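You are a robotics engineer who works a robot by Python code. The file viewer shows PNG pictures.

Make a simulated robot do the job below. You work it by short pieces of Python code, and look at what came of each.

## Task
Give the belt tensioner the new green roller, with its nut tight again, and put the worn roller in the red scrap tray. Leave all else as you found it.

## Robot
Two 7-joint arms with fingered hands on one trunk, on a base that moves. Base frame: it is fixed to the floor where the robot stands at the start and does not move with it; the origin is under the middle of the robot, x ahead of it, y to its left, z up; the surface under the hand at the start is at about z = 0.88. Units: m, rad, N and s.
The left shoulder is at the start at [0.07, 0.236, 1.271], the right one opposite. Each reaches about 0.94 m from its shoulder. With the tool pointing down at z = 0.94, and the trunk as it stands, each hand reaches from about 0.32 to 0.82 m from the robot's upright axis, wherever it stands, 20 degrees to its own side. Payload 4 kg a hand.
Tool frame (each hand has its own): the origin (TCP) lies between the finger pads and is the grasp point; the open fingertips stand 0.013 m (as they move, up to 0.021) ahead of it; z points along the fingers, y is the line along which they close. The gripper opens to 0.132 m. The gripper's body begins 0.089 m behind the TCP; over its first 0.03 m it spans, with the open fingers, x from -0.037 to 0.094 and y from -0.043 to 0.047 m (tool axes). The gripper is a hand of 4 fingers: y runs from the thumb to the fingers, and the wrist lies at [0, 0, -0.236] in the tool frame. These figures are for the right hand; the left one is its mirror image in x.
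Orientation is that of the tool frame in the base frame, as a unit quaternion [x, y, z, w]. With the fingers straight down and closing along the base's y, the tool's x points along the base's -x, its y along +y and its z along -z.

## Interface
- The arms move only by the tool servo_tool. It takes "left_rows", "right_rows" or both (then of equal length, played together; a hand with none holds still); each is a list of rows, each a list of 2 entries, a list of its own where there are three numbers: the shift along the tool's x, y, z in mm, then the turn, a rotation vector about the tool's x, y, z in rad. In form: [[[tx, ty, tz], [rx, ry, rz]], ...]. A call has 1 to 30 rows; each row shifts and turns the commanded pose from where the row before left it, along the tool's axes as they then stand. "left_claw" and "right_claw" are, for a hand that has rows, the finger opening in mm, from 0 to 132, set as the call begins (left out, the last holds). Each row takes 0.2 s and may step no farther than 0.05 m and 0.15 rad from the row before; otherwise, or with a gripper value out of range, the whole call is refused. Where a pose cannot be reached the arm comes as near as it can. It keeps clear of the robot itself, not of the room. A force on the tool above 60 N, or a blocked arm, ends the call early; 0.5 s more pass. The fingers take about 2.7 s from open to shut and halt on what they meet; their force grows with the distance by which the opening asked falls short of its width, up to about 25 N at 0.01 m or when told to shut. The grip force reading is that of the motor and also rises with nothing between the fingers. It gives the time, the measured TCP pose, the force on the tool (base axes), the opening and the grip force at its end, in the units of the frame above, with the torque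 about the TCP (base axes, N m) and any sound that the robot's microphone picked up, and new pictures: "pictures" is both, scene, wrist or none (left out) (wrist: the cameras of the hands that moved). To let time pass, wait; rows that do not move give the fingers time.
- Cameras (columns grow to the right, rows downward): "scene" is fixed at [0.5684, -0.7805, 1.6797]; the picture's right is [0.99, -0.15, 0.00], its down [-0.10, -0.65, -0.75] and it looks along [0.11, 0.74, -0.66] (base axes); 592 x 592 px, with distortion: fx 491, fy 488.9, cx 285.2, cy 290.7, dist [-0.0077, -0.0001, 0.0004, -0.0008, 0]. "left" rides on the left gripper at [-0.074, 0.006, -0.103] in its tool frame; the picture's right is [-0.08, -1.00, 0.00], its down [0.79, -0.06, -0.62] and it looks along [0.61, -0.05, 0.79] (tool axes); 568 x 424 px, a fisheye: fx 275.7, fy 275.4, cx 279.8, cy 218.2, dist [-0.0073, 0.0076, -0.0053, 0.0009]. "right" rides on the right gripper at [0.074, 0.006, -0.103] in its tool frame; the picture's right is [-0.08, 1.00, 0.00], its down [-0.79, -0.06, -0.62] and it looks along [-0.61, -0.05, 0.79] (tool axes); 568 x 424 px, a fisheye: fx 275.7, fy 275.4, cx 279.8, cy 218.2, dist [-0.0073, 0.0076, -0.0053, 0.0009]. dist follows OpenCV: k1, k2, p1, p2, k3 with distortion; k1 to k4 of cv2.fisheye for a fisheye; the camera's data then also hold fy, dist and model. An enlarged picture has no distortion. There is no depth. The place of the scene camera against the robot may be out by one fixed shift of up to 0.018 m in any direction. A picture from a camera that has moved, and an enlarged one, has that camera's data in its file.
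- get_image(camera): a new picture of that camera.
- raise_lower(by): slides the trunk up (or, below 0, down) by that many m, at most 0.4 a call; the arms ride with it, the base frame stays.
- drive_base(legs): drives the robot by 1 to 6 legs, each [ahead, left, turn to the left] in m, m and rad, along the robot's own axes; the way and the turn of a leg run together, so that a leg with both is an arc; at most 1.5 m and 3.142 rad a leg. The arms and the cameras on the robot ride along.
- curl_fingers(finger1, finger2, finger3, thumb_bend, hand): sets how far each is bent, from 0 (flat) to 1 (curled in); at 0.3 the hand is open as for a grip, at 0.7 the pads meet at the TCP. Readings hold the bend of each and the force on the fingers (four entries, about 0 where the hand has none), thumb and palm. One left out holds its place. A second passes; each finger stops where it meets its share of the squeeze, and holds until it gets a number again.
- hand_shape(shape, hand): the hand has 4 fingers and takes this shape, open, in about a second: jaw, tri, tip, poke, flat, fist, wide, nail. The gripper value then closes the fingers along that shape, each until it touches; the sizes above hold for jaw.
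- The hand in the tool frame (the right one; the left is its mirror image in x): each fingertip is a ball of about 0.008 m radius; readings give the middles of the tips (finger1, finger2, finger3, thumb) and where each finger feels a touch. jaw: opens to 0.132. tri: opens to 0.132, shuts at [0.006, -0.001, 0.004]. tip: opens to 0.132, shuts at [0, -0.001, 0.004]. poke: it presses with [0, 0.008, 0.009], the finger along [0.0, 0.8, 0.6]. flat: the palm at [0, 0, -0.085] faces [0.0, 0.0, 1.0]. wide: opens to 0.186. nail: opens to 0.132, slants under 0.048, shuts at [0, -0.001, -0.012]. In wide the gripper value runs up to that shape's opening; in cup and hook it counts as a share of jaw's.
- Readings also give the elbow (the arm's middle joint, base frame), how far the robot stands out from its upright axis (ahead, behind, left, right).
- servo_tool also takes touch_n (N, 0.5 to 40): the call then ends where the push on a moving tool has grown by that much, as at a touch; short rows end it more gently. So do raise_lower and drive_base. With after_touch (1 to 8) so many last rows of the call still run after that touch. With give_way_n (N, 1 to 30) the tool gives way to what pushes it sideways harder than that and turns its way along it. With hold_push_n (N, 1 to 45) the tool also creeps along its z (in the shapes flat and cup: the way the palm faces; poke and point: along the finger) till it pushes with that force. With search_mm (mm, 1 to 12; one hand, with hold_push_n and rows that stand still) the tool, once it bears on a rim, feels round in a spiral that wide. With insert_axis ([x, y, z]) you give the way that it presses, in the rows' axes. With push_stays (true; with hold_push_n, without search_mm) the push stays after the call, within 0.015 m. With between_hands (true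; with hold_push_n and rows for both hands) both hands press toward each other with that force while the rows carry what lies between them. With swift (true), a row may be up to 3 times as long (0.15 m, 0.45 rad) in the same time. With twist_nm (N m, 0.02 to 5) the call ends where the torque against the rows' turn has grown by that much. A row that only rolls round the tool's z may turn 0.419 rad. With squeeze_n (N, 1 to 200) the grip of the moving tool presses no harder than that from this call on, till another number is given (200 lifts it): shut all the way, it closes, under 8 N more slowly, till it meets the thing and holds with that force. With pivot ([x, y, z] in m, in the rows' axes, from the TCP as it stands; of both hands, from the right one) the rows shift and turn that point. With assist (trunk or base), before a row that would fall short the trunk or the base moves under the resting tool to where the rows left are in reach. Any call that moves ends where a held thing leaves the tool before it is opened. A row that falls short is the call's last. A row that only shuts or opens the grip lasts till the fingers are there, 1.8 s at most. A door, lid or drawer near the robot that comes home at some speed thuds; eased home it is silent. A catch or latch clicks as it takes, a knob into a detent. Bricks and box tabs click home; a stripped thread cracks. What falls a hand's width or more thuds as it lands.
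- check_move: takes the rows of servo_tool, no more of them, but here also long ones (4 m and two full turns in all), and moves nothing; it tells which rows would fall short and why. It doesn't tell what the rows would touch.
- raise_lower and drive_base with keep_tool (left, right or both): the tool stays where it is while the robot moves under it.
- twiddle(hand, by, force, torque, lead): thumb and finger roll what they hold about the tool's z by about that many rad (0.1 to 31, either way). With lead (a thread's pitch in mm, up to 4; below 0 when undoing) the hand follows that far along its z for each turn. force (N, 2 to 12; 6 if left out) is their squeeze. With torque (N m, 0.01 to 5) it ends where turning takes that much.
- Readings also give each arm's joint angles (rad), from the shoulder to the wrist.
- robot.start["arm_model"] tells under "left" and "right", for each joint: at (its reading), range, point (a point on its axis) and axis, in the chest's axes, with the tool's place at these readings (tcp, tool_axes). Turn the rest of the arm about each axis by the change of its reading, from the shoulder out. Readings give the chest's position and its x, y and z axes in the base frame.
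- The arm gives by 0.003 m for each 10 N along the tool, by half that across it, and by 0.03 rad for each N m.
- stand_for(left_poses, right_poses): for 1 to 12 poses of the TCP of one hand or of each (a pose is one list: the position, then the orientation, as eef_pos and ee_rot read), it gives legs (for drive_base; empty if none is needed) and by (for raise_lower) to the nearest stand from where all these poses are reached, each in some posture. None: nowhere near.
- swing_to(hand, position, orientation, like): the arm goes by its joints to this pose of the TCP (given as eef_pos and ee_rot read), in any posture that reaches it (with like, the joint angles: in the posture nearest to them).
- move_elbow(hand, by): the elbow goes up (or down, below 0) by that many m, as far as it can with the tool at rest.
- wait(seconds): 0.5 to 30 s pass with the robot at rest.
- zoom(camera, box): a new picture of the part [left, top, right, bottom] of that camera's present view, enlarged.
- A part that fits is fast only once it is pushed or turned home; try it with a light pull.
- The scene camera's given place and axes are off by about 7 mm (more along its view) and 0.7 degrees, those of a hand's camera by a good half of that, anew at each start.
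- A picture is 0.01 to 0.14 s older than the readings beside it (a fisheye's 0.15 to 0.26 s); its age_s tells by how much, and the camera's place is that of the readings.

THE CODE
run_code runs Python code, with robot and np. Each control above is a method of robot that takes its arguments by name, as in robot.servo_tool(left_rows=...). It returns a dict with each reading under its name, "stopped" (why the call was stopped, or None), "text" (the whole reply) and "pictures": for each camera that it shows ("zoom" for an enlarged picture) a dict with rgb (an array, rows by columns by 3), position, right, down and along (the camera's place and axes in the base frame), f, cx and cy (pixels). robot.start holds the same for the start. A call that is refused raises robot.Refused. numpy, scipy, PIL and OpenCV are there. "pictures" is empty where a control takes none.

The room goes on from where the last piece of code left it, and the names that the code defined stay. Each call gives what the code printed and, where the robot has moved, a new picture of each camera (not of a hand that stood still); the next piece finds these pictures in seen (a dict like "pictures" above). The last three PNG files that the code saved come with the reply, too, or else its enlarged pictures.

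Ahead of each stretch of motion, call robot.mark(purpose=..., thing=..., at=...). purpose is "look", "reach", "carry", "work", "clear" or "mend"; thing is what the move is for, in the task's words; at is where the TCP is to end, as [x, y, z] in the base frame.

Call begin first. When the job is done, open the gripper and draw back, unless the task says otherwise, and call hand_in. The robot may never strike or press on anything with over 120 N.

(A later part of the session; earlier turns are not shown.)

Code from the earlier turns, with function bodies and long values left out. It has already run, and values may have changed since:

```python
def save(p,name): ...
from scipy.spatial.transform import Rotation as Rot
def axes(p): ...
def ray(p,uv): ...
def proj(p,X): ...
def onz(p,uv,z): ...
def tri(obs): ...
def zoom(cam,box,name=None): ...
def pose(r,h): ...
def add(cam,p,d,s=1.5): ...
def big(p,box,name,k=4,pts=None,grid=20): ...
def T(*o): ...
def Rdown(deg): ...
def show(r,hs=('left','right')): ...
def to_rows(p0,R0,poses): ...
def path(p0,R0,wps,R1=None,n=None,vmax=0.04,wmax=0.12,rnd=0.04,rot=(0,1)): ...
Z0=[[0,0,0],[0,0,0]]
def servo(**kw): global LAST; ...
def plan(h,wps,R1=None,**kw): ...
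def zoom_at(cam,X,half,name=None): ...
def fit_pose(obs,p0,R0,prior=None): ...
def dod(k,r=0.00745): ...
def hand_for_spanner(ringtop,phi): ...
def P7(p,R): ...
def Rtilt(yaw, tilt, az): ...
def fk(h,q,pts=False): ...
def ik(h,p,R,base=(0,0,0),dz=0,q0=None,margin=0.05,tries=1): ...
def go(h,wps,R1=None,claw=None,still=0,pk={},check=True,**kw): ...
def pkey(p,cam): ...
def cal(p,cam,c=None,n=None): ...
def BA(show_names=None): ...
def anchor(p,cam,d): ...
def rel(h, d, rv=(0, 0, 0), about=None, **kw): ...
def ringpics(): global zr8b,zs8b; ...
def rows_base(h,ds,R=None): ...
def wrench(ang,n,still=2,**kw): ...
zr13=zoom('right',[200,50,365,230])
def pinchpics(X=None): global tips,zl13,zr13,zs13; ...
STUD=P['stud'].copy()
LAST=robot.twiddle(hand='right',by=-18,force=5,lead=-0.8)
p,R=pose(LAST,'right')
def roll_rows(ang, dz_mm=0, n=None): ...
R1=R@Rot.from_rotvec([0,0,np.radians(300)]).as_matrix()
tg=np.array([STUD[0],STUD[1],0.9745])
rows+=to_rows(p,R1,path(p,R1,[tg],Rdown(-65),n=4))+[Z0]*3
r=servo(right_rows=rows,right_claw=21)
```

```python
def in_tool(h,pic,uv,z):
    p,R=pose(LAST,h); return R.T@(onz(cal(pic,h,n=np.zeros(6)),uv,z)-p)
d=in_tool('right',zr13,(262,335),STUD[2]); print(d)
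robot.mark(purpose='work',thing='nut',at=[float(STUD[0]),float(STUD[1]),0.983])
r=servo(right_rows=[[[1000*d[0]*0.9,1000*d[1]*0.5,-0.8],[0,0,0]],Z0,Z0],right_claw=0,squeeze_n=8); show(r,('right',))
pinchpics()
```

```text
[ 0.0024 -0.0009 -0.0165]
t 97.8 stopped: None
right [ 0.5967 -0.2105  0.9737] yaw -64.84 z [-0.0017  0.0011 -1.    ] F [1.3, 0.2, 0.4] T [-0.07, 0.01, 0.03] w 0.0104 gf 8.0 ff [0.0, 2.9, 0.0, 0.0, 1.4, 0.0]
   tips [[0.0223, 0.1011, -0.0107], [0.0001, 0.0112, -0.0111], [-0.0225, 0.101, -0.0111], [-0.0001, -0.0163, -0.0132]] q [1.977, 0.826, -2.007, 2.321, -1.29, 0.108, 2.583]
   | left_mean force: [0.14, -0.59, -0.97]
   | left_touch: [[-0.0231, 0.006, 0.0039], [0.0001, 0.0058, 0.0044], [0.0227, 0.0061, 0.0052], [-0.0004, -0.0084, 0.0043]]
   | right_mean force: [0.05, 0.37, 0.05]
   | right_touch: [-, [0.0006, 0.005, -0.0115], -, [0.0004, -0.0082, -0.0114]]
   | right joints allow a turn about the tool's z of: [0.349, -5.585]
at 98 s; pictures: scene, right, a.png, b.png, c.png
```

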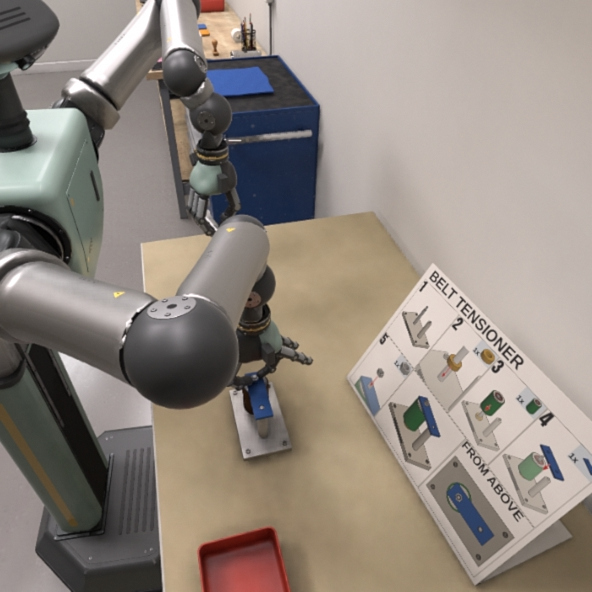

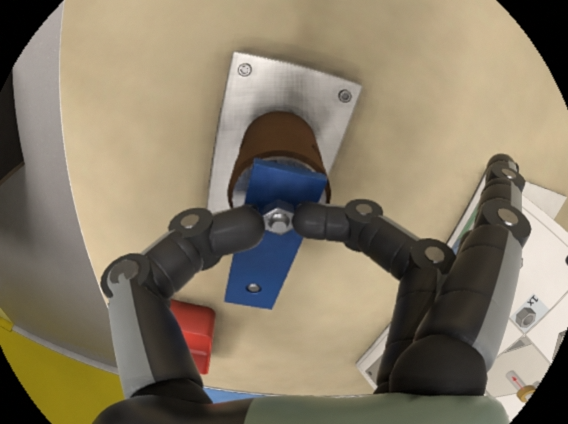

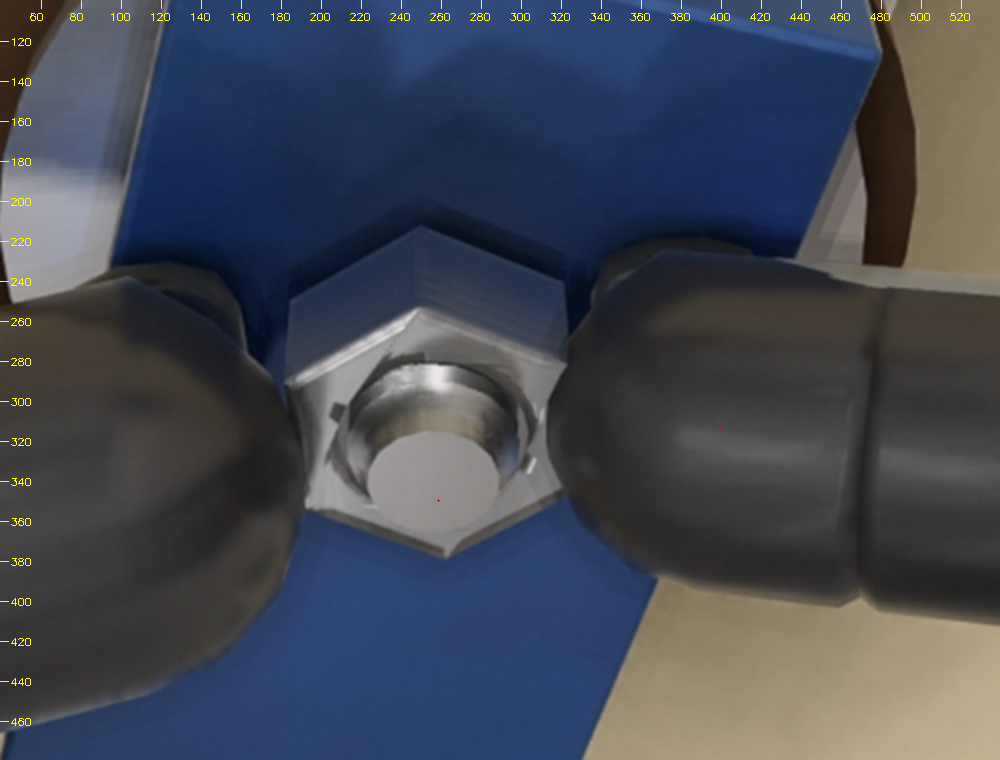

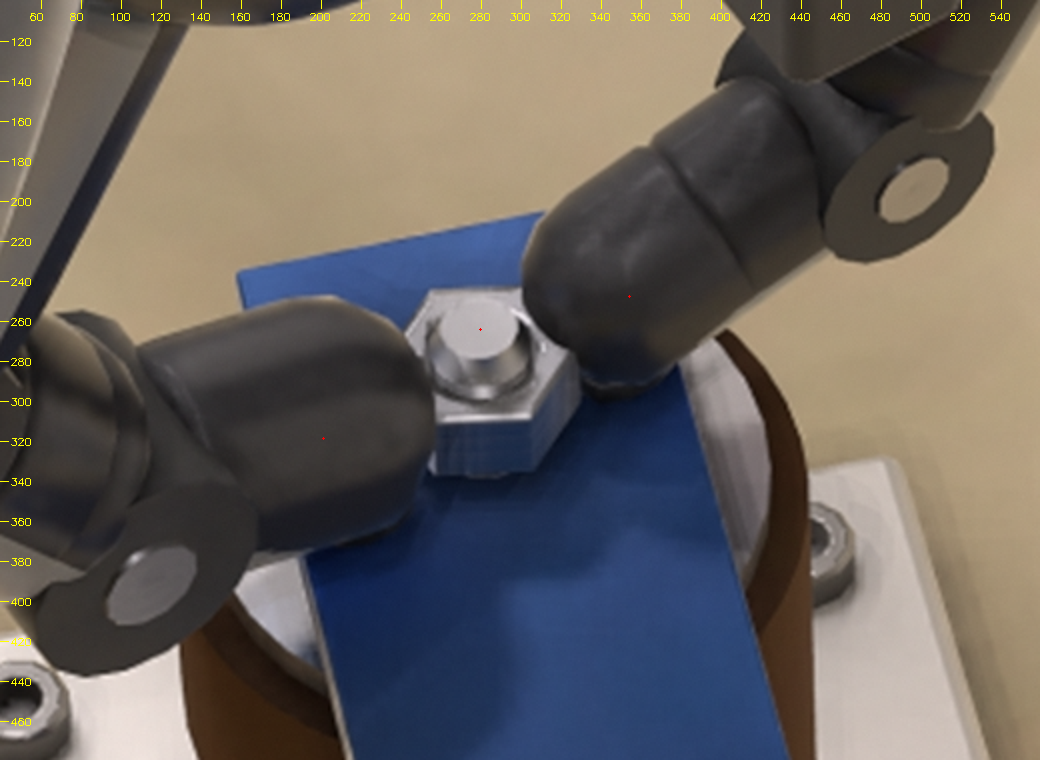

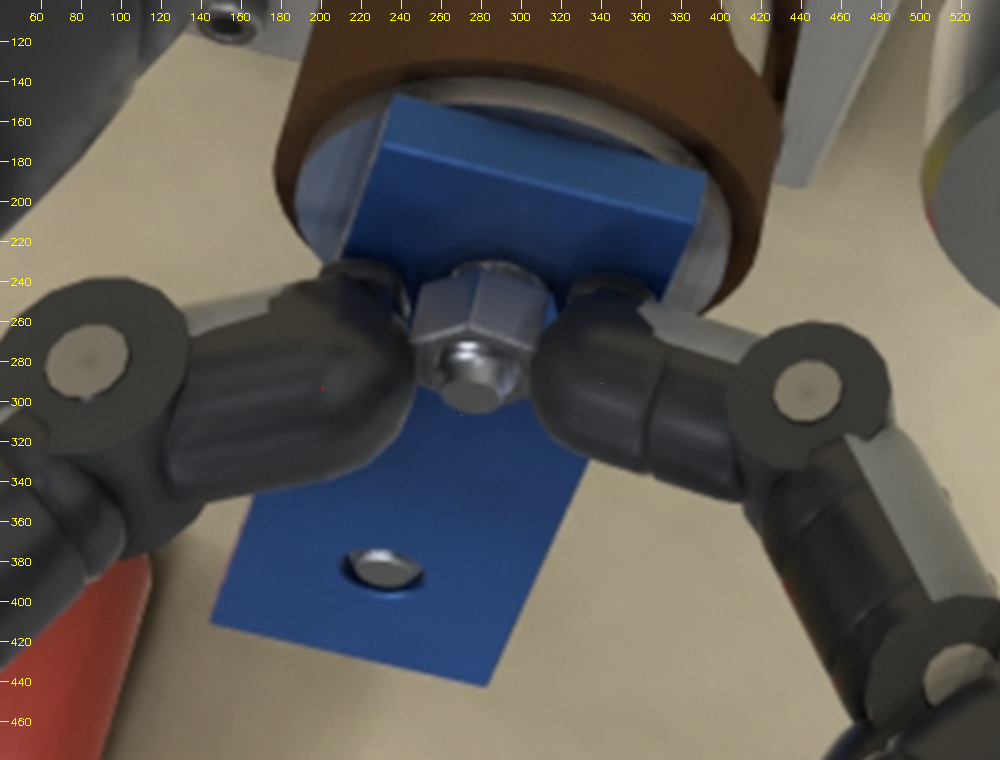

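```python
PIV=[0.0003,-0.0012,0.0]
def brief(r,tag):
    p,R=pose(r,'right'); print(tag,'t',r['t'],r['stopped'],p,'yaw %.1f'%np.degrees(np.arctan2(-R[1,0],-R[0,0])),'w',r['right_grip_width'],'F',r['right_wrist_force'],'T',r['right_torque'],'ff',r['right_finger forces'],r.get('right_touch'),'q5,7',r['right_joint angles'][4],r['right_joint angles'][6],r.get('sound',''))
def stroke(deg,dz,grip=False,still=0,**kw):
    a=dict(right_claw=0,squeeze_n=8) if grip else {}
    r=servo(right_rows=([Z0,Z0] if grip else [])+roll_rows(np.radians(deg),dz)+[Z0]*still,pivot=PIV,**a,**kw); brief(r,'turn'); return r
def back(deg,dz=0,still=0,claw=20):
    r=servo(right_rows=[Z0]+roll_rows(np.radians(deg),dz)+[Z0]*still,pivot=PIV,right_claw=claw); brief(r,'back'); return r
r=stroke(300,0.3)
if r['stopped'] is None:
    r=back(-300,-0.3)
    r=stroke(300,0.3,grip=True)
    if r['stopped'] is None: r=back(-300,-0.3,still=3)
pinchpics()
```

```text
turn t 101.0 None [ 0.5956 -0.2118  0.9738] yaw -124.7 w 0.0094 F [0.9, -2.0, 2.1] T [0.04, 0.01, 0.0] ff [0.0, 8.2, 0.0, 0.0, 6.0, 0.0] [None, [-0.0003, 0.0063, -0.0113], None, [0.0002, -0.0065, -0.0111]] q5,7 -1.134 -2.639 
back t 105.3 None [ 0.595  -0.2108  0.9747] yaw -65.0 w 0.02 F [0.3, -0.1, 0.2] T [0.0, 0.04, 0.02] ff [0.0, 0.0, 0.1, 0.0, 0.0, 0.0] None q5,7 -1.29 2.587 
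turn t 109.8 None [ 0.5945 -0.2125  0.975 ] yaw -124.6 w 0.0092 F [0.7, 1.0, 1.3] T [0.0, -0.04, -0.01] ff [0.0, 7.2, 0.0, 0.0, 7.4, 0.0] [None, [0.0002, 0.0059, -0.0117], None, [-0.0001, -0.0069, -0.0129]] q5,7 -1.133 -2.642 
back t 114.3 None [ 0.5951 -0.2097  0.9745] yaw -64.9 w 0.0208 F [0.4, 0.0, -0.3] T [-0.02, 0.01, 0.01] ff [0.0, 0.0, 0.0, 0.1, 0.0, 0.0] None q5,7 -1.281 2.581
at 114 s; pictures: scene, right, a.png, b.png, c.png
```

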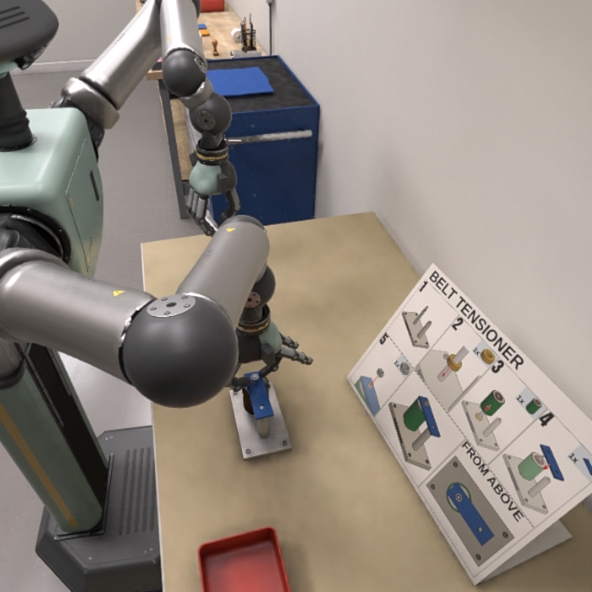

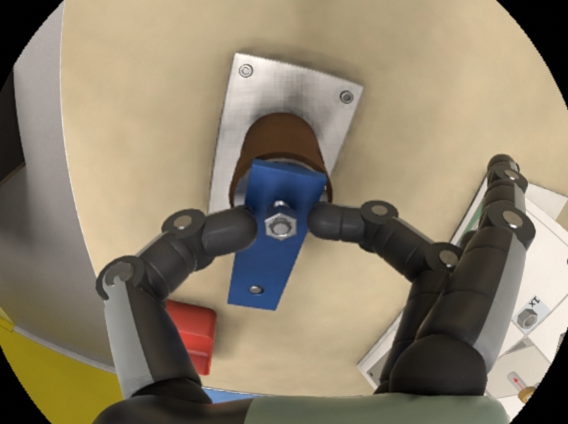

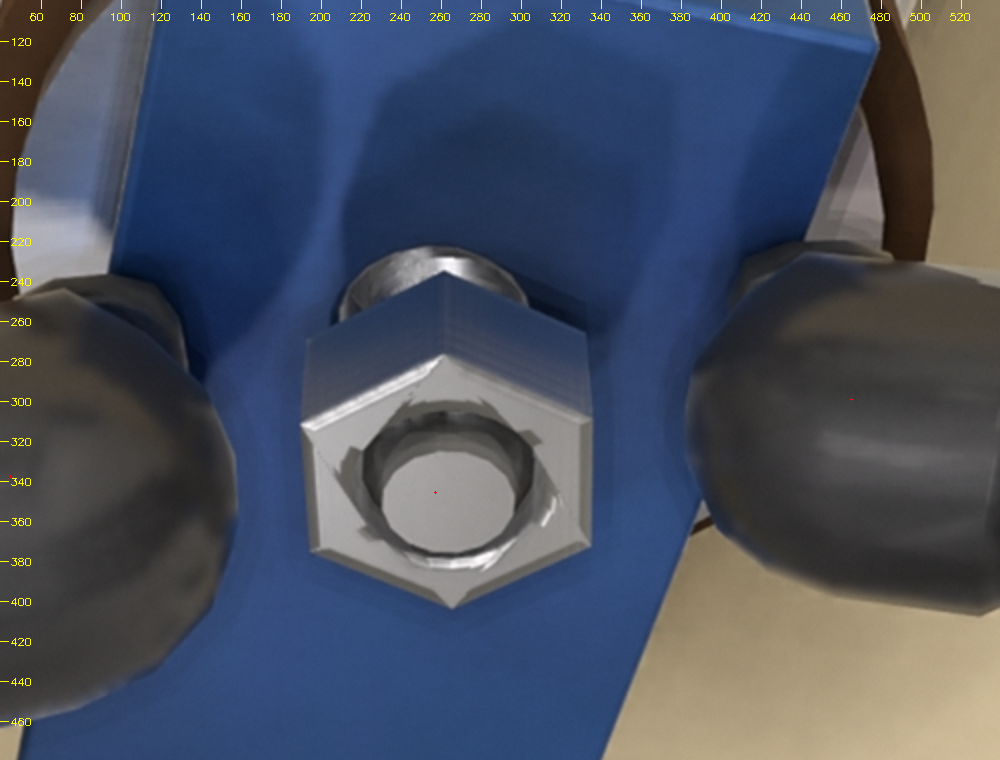

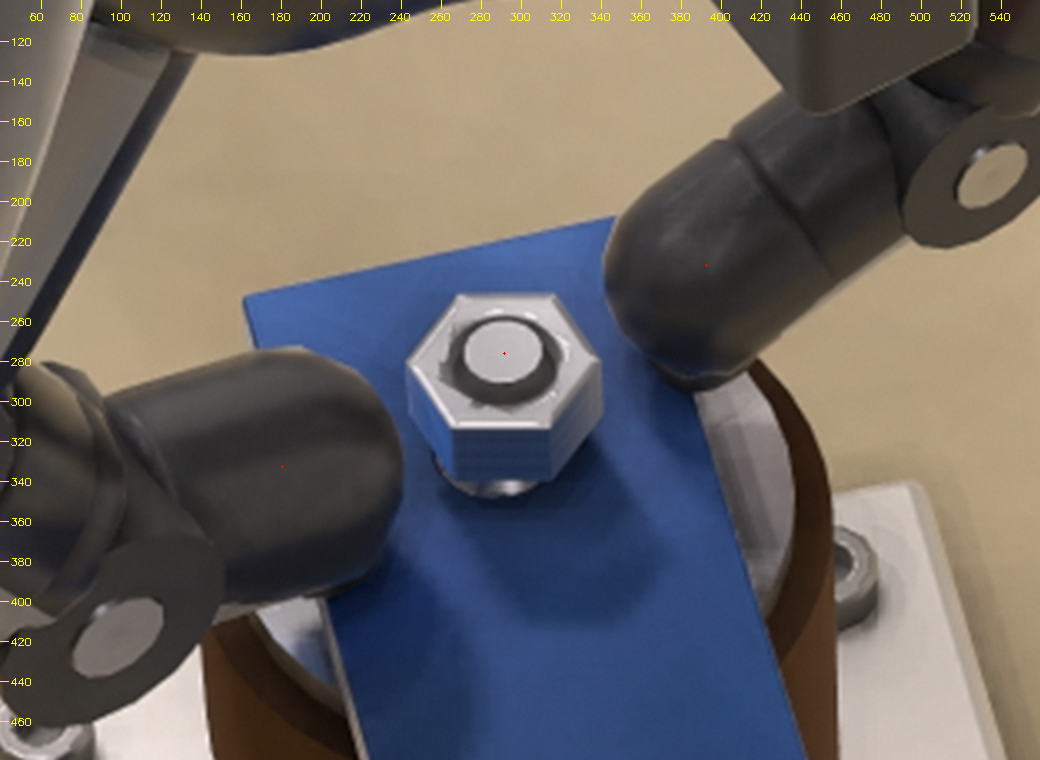

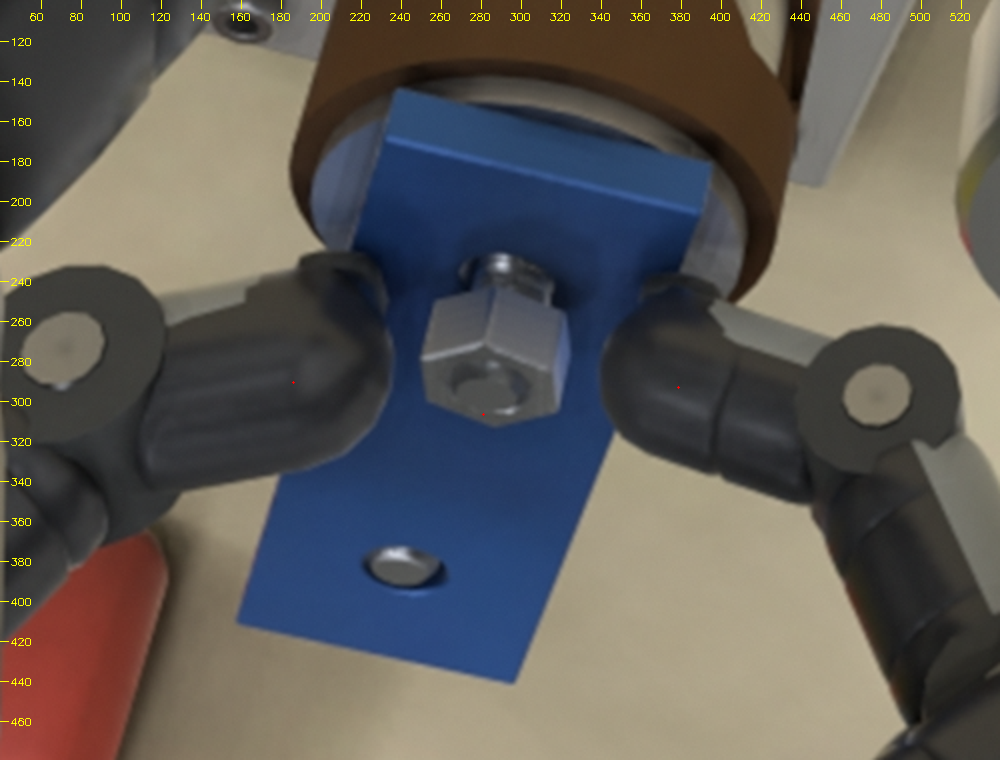

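```python
for i in range(2):
    r=stroke(300,1.04,grip=True)
    if r['stopped']: break
    r=back(-300)
if r['stopped'] is None:
    r=stroke(300,1.04+1.5,grip=True,still=3); print(r['right_mean force'])
pinchpics()
```

```text
turn t 119.0 None [ 0.5928 -0.213   0.9741] yaw -124.5 w 0.0078 F [-3.0, -6.7, 0.1] T [0.06, -0.06, 0.01] ff [0.0, 8.1, 0.0, 0.1, 6.4, 0.1] [None, [0.0021, 0.0057, -0.011], None, [0.0032, -0.0076, -0.0126]] q5,7 -1.143 -2.644 
back t 124.1 None [ 0.5949 -0.2101  0.9754] yaw -65.1 w 0.0217 F [-0.2, 0.6, 0.6] T [0.02, -0.02, 0.03] ff [0.0, 0.0, 0.0, 0.0, 0.0, 0.1] None q5,7 -1.257 2.59 
turn t 128.3 None [ 0.5951 -0.2115  0.9767] yaw -125.0 w 0.0093 F [-0.1, -0.6, -0.1] T [-0.03, 0.03, 0.03] ff [0.1, 6.2, 0.1, 0.0, 6.2, 0.0] [None, [-0.0002, 0.0061, -0.0123], None, [-0.0003, -0.0066, -0.0132]] q5,7 -1.148 -2.634 
back t 132.6 None [ 0.5953 -0.2111  0.9764] yaw -64.9 w 0.0204 F [-0.8, 0.3, -0.3] T [0.0, 0.0, 0.01] ff [0.1, 0.0, 0.0, 0.1, 0.0, 0.0] None q5,7 -1.288 2.592 
turn t 137.3 None [ 0.5939 -0.2117  0.9803] yaw -124.7 w 0.0075 F [-1.4, -2.2, 0.1] T [0.06, 0.01, 0.02] ff [0.0, 7.0, 0.1, 0.1, 6.0, 0.0] [None, [0.0006, 0.0062, -0.0086], None, [0.0015, -0.0069, -0.0093]] q5,7 -1.15 -2.639 
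[-0.62, -2.42, 1.0]
at 137 s; pictures: scene, right, a.png, b.png, c.png
```

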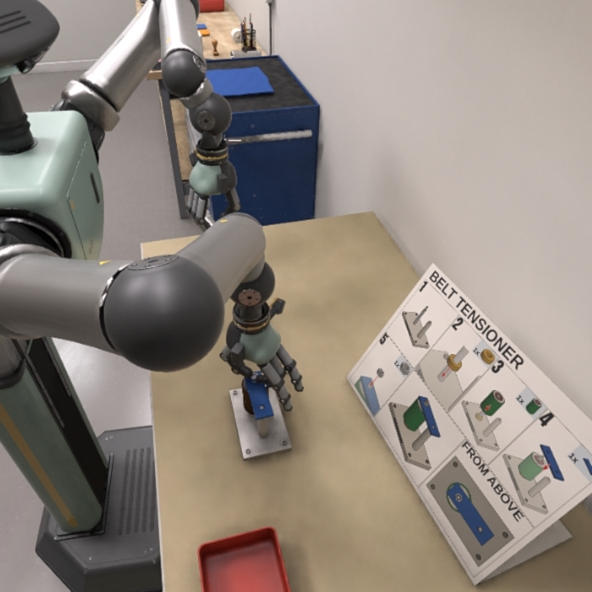

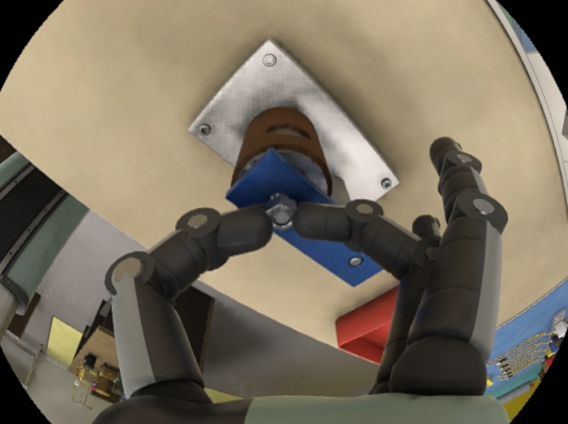

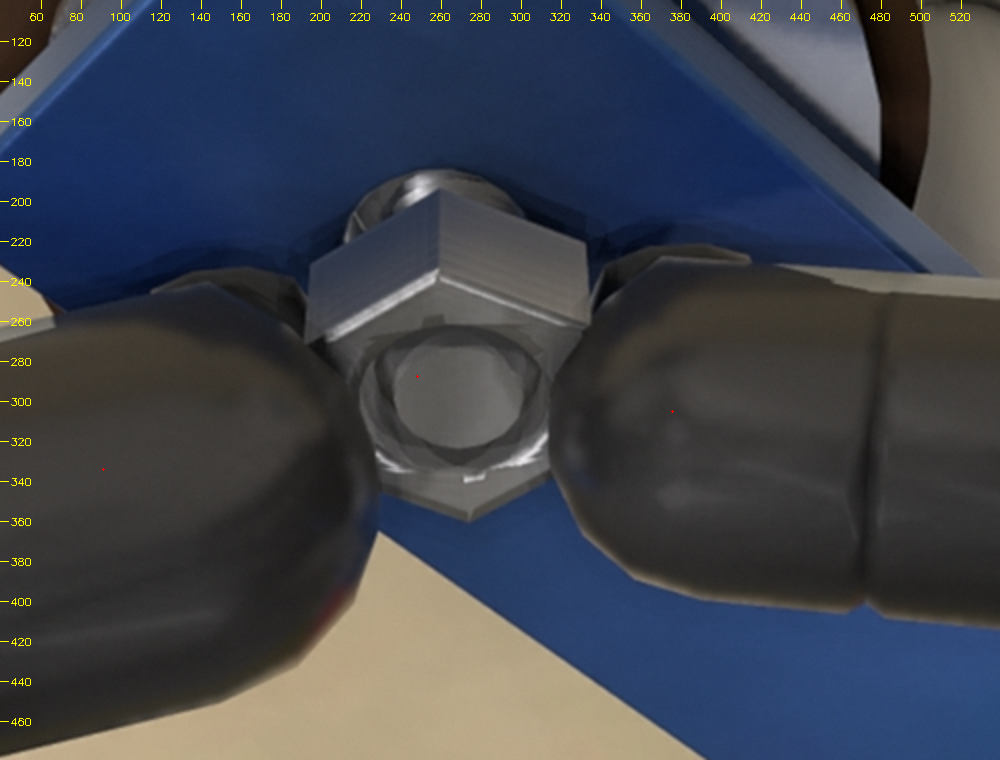

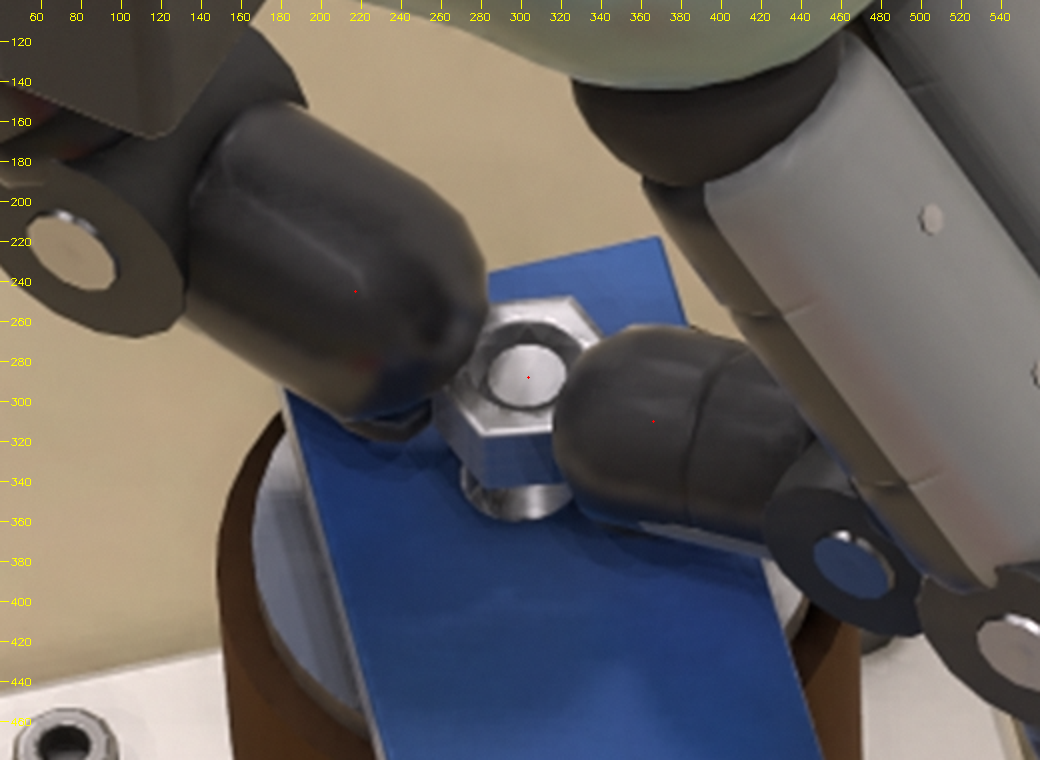

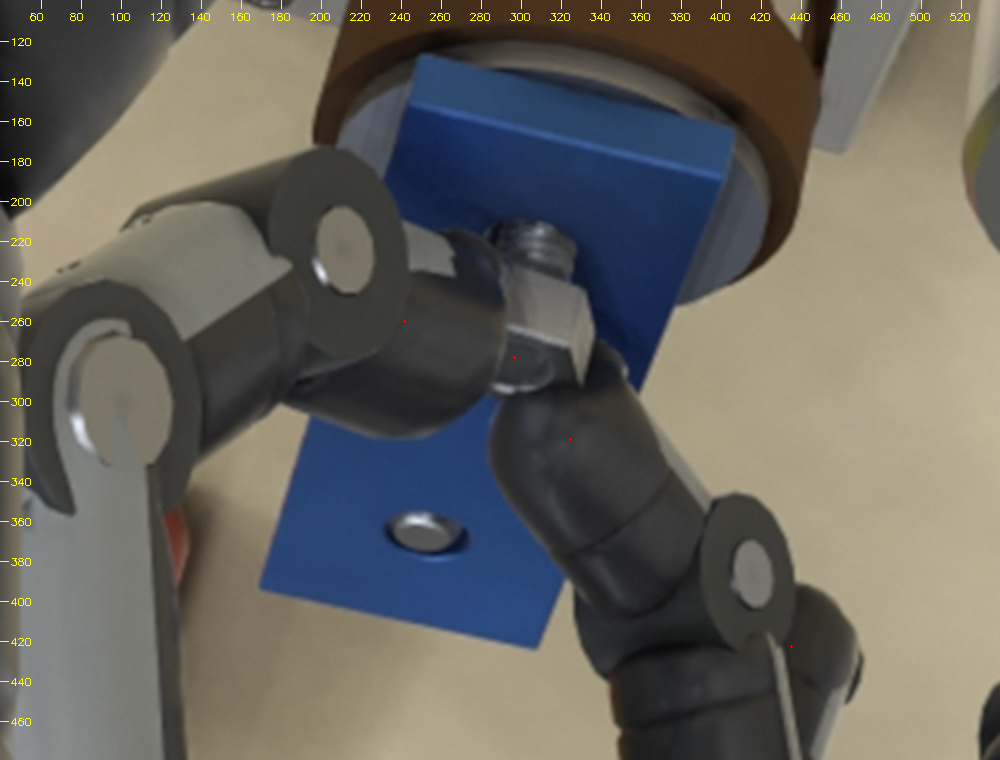

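```python
r=back(-300,-4.0)
r=stroke(300,1.04,grip=True)
if r['stopped'] is None:
    r=back(-300)
    r=stroke(300,1.04+0.8,grip=True,still=3); print(r['right_mean force'])
pinchpics()
```

```text
back t 141.7 None [ 0.5934 -0.2104  0.9756] yaw -64.8 w 0.021 F [-0.1, 0.2, -0.4] T [0.01, 0.0, -0.02] ff [0.1, 0.0, 0.0, 0.0, 0.0, 0.0] None q5,7 -1.297 2.585 
turn t 145.8 None [ 0.5883 -0.2196  0.9762] yaw -124.6 w 0.0022 F [-11.2, -19.0, 5.7] T [0.22, -0.15, -0.06] ff [0.0, 23.8, 0.0, 0.0, 0.0, 0.1] [None, [0.0035, 0.0018, -0.0112], None, None] q5,7 -1.15 -2.642 
back t 151.5 None [ 0.5955 -0.211   0.9776] yaw -64.8 w 0.0196 F [-0.6, 0.7, -0.6] T [0.01, 0.01, 0.01] ff [0.0, 0.0, 0.0, 0.1, 0.1, 0.1] None q5,7 -1.29 2.588 
turn t 156.1 None [ 0.592  -0.2156  0.9778] yaw -124.5 w 0.0076 F [-4.5, -6.9, 1.2] T [0.06, -0.07, -0.04] ff [0.0, 10.3, 0.0, 0.0, 6.0, 0.0] [None, [0.0021, 0.0056, -0.0107], None, [0.0028, -0.0065, -0.0113]] q5,7 -1.148 -2.648 
[-4.62, -6.79, 0.96]
at 156 s; pictures: scene, right, a.png, b.png, c.png
```

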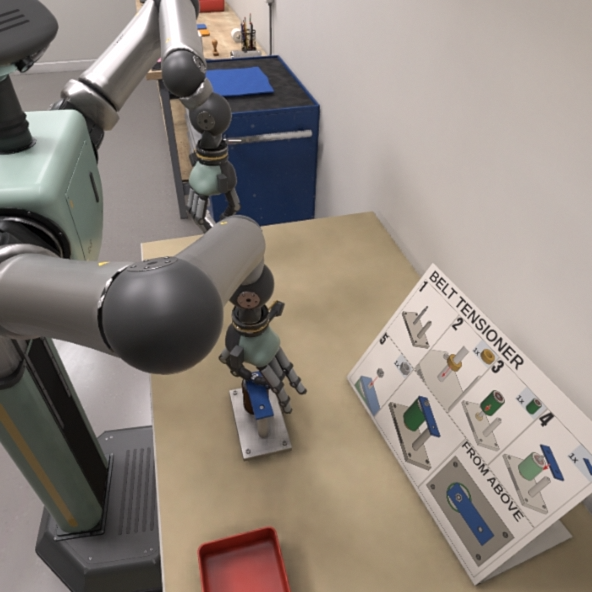

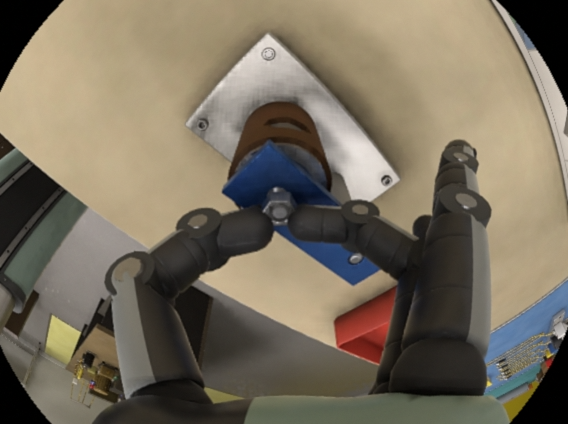

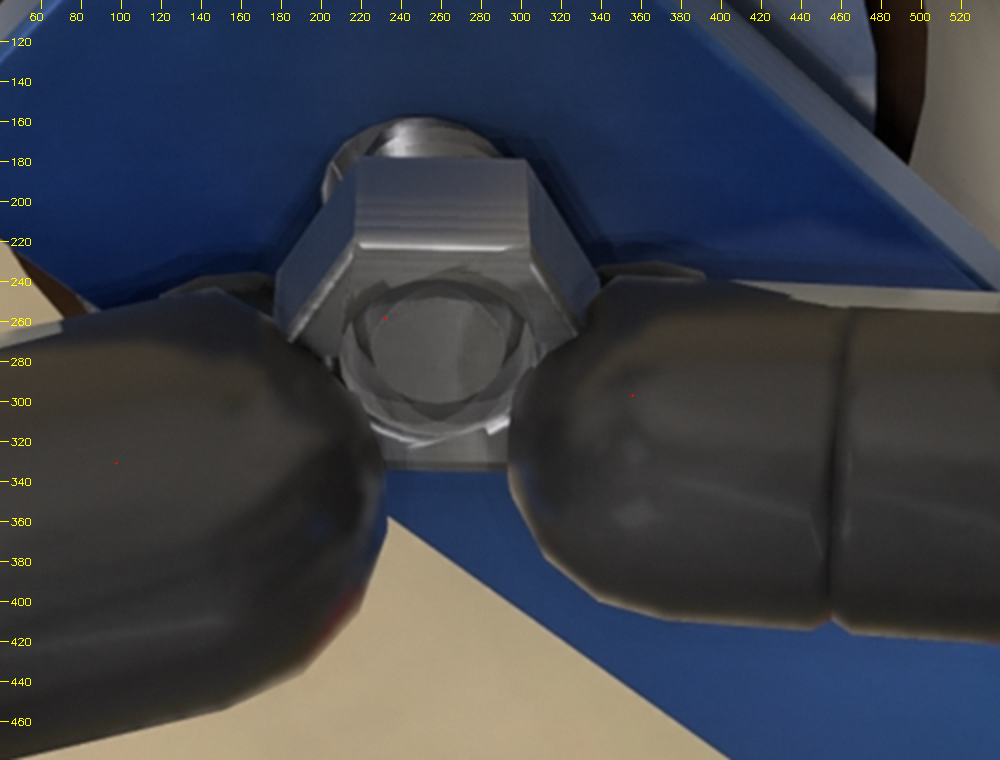

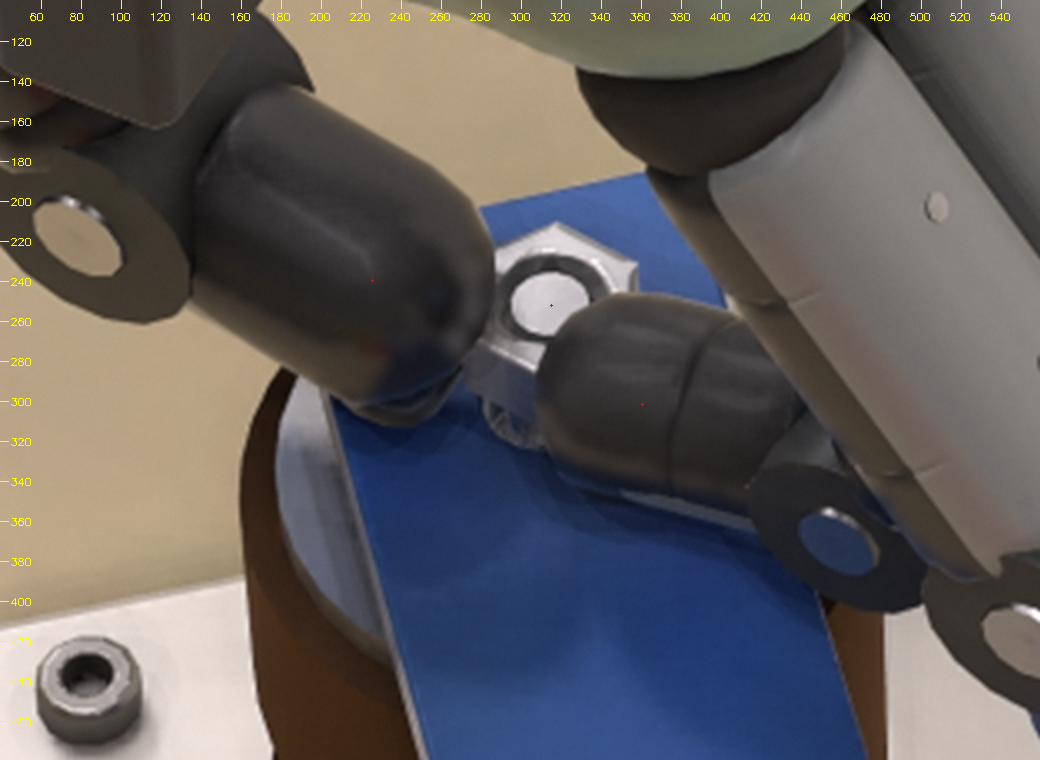

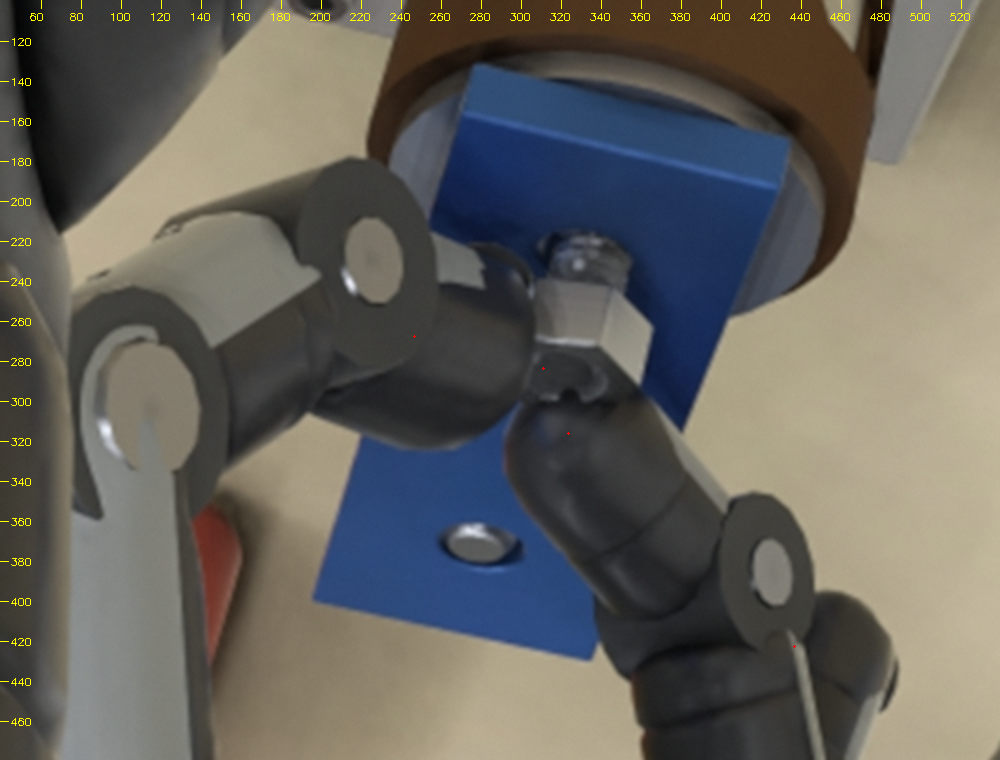

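```python
robot.mark(purpose='mend',thing='nut',at=[float(STUD[0]),float(STUD[1]),0.976])
r=servo(right_rows=[Z0,Z0]+roll_rows(np.radians(-270),-1.5)+[Z0]*4,pivot=PIV,right_claw=21); brief(r,'back'); print(r['text'].split('\n')[-3:])
pinchpics()
```

```text
back t 162.3 None [ 0.5947 -0.2107  0.9781] yaw -34.8 w 0.0204 F [-1.0, -1.0, 0.2] T [-0.01, 0.02, -0.02] ff [0.0, 0.0, 0.0, 0.1, 0.0, 0.1] None q5,7 -1.281 2.068 
['stands out: [0.483, 0.288, 0.475, 0.548]', 'chest position: [0.2045, 0.0012, 1.2716]', 'chest axes: [[1.0, -0.0015, -0.0031], [0.0015, 1.0, 0.0004], [0.0031, -0.0004, 1.0]]']
at 162 s; pictures: scene, right, a.png, b.png, c.png
```

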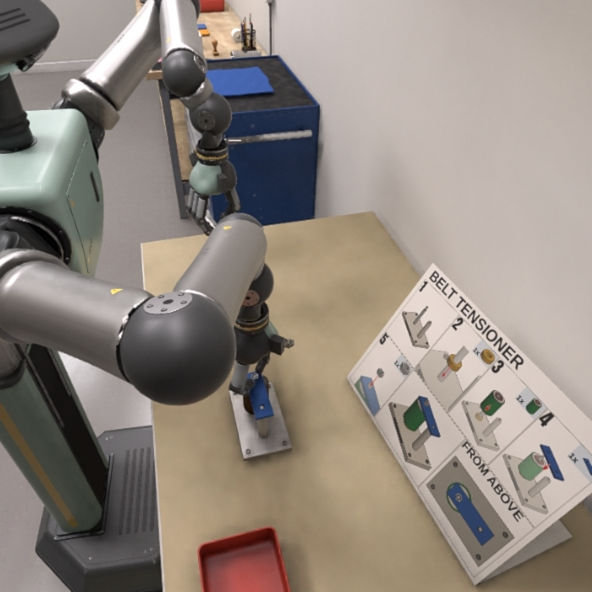

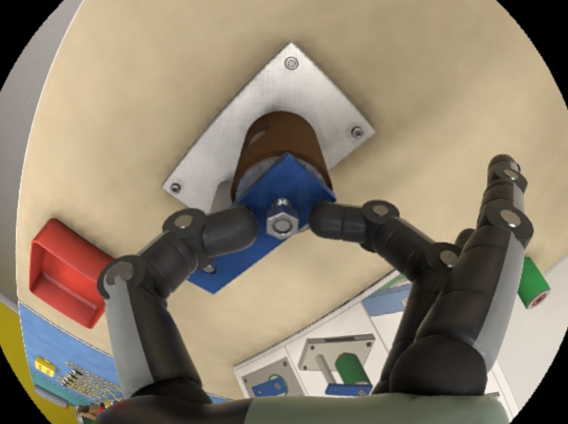

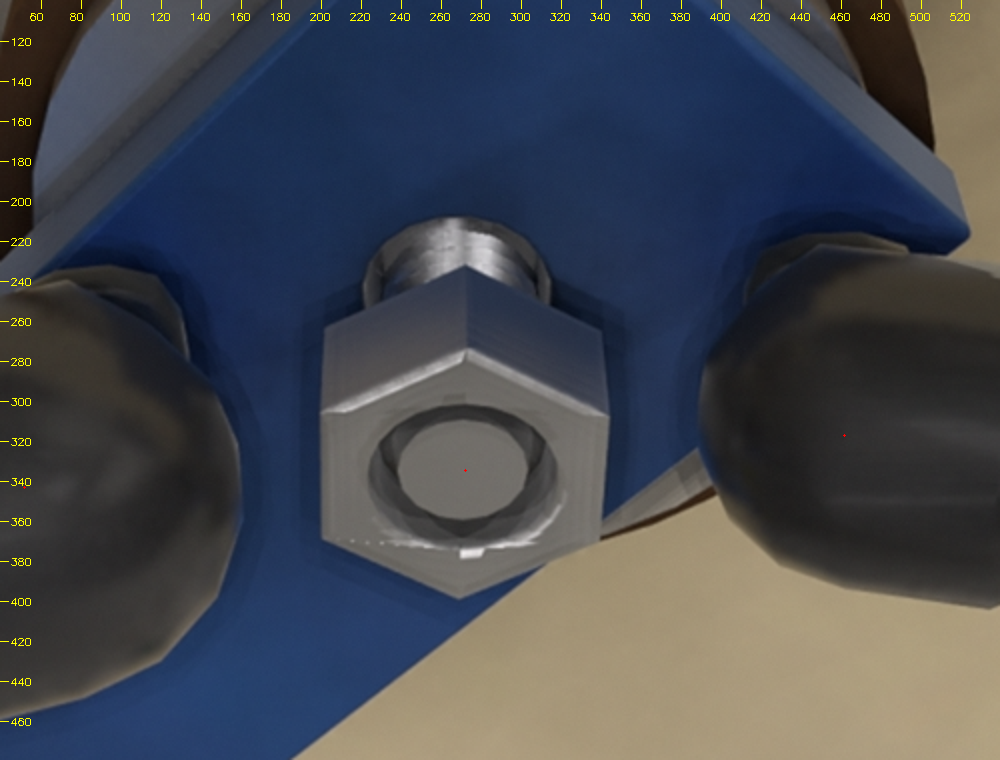

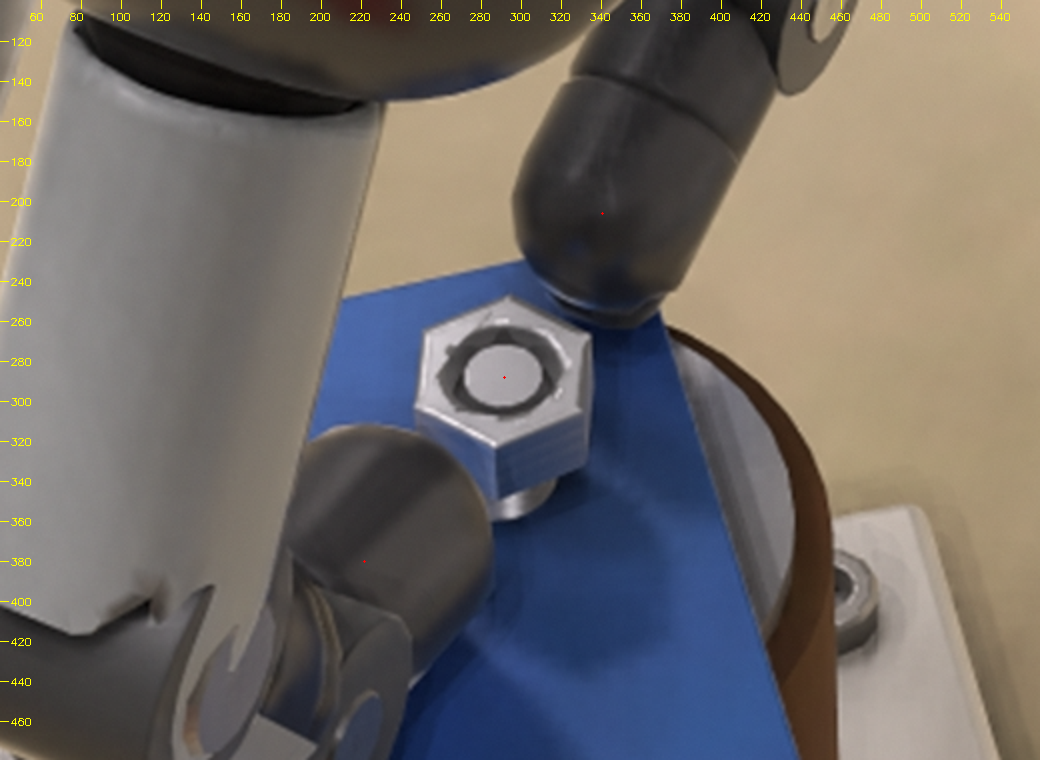

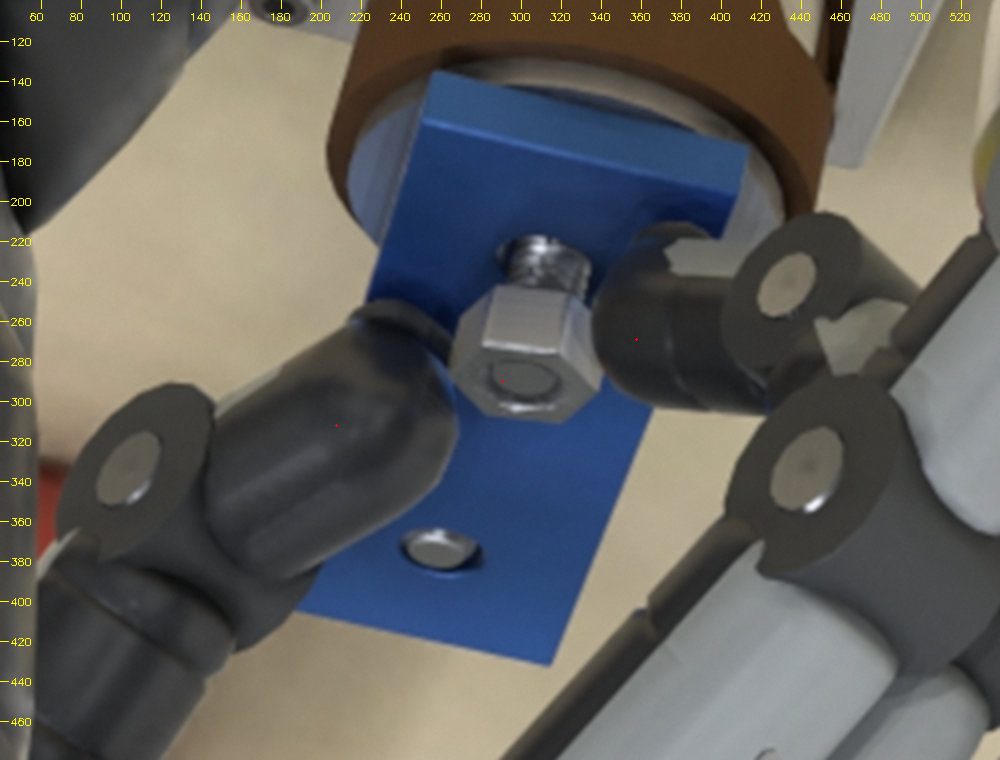

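```python
d=in_tool('right',zr13,(271,334),STUD[2]); print(d)
r=servo(right_rows=[[[1000*d[0],1000*d[1]+0.6,3.5],[0,0,0]],Z0]); brief(r,'down')
r=servo(right_rows=[Z0]*4,right_claw=0,squeeze_n=10); brief(r,'grip')
robot.mark(purpose='work',thing='nut',at=[float(STUD[0]),float(STUD[1]),0.977])
PIV=[0,-0.0006,0]
r=servo(right_rows=roll_rows(np.radians(90),0.3,n=7)+[Z0]*3,pivot=PIV); brief(r,'turn'); print(r['right_mean force'])
pinchpics()
```

```text
[-0.0001 -0.     -0.0112]
down t 163.0 None [ 0.5953 -0.2092  0.9744] yaw -34.7 w 0.0204 F [-0.3, 0.1, 0.3] T [-0.02, 0.02, 0.0] ff [0.1, 0.0, 0.0, 0.1, 0.6, 0.0] [None, None, None, [0.0002, -0.0202, -0.0029]] q5,7 -1.276 2.066 
grip t 164.3 None [ 0.5955 -0.2092  0.9739] yaw -34.7 w 0.0088 F [0.5, 0.8, -1.3] T [0.01, -0.02, -0.06] ff [0.1, 7.5, 0.0, 0.0, 7.8, 0.0] [None, [0.0013, 0.0053, -0.011], None, [-0.0012, -0.0075, -0.0128]] q5,7 -1.276 2.066 
turn t 166.4 None [ 0.5966 -0.2065  0.9747] yaw 55.5 w 0.0074 F [4.8, 5.8, -0.2] T [-0.01, 0.02, 0.01] ff [0.1, 10.0, 0.0, 0.1, 8.0, 0.1] [None, [0.0027, 0.0059, -0.0113], None, [0.0028, -0.008, -0.0132]] q5,7 -1.232 0.492 
[3.69, 5.84, 0.13]
at 166 s; pictures: scene, right, a.png, b.png, c.png
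```

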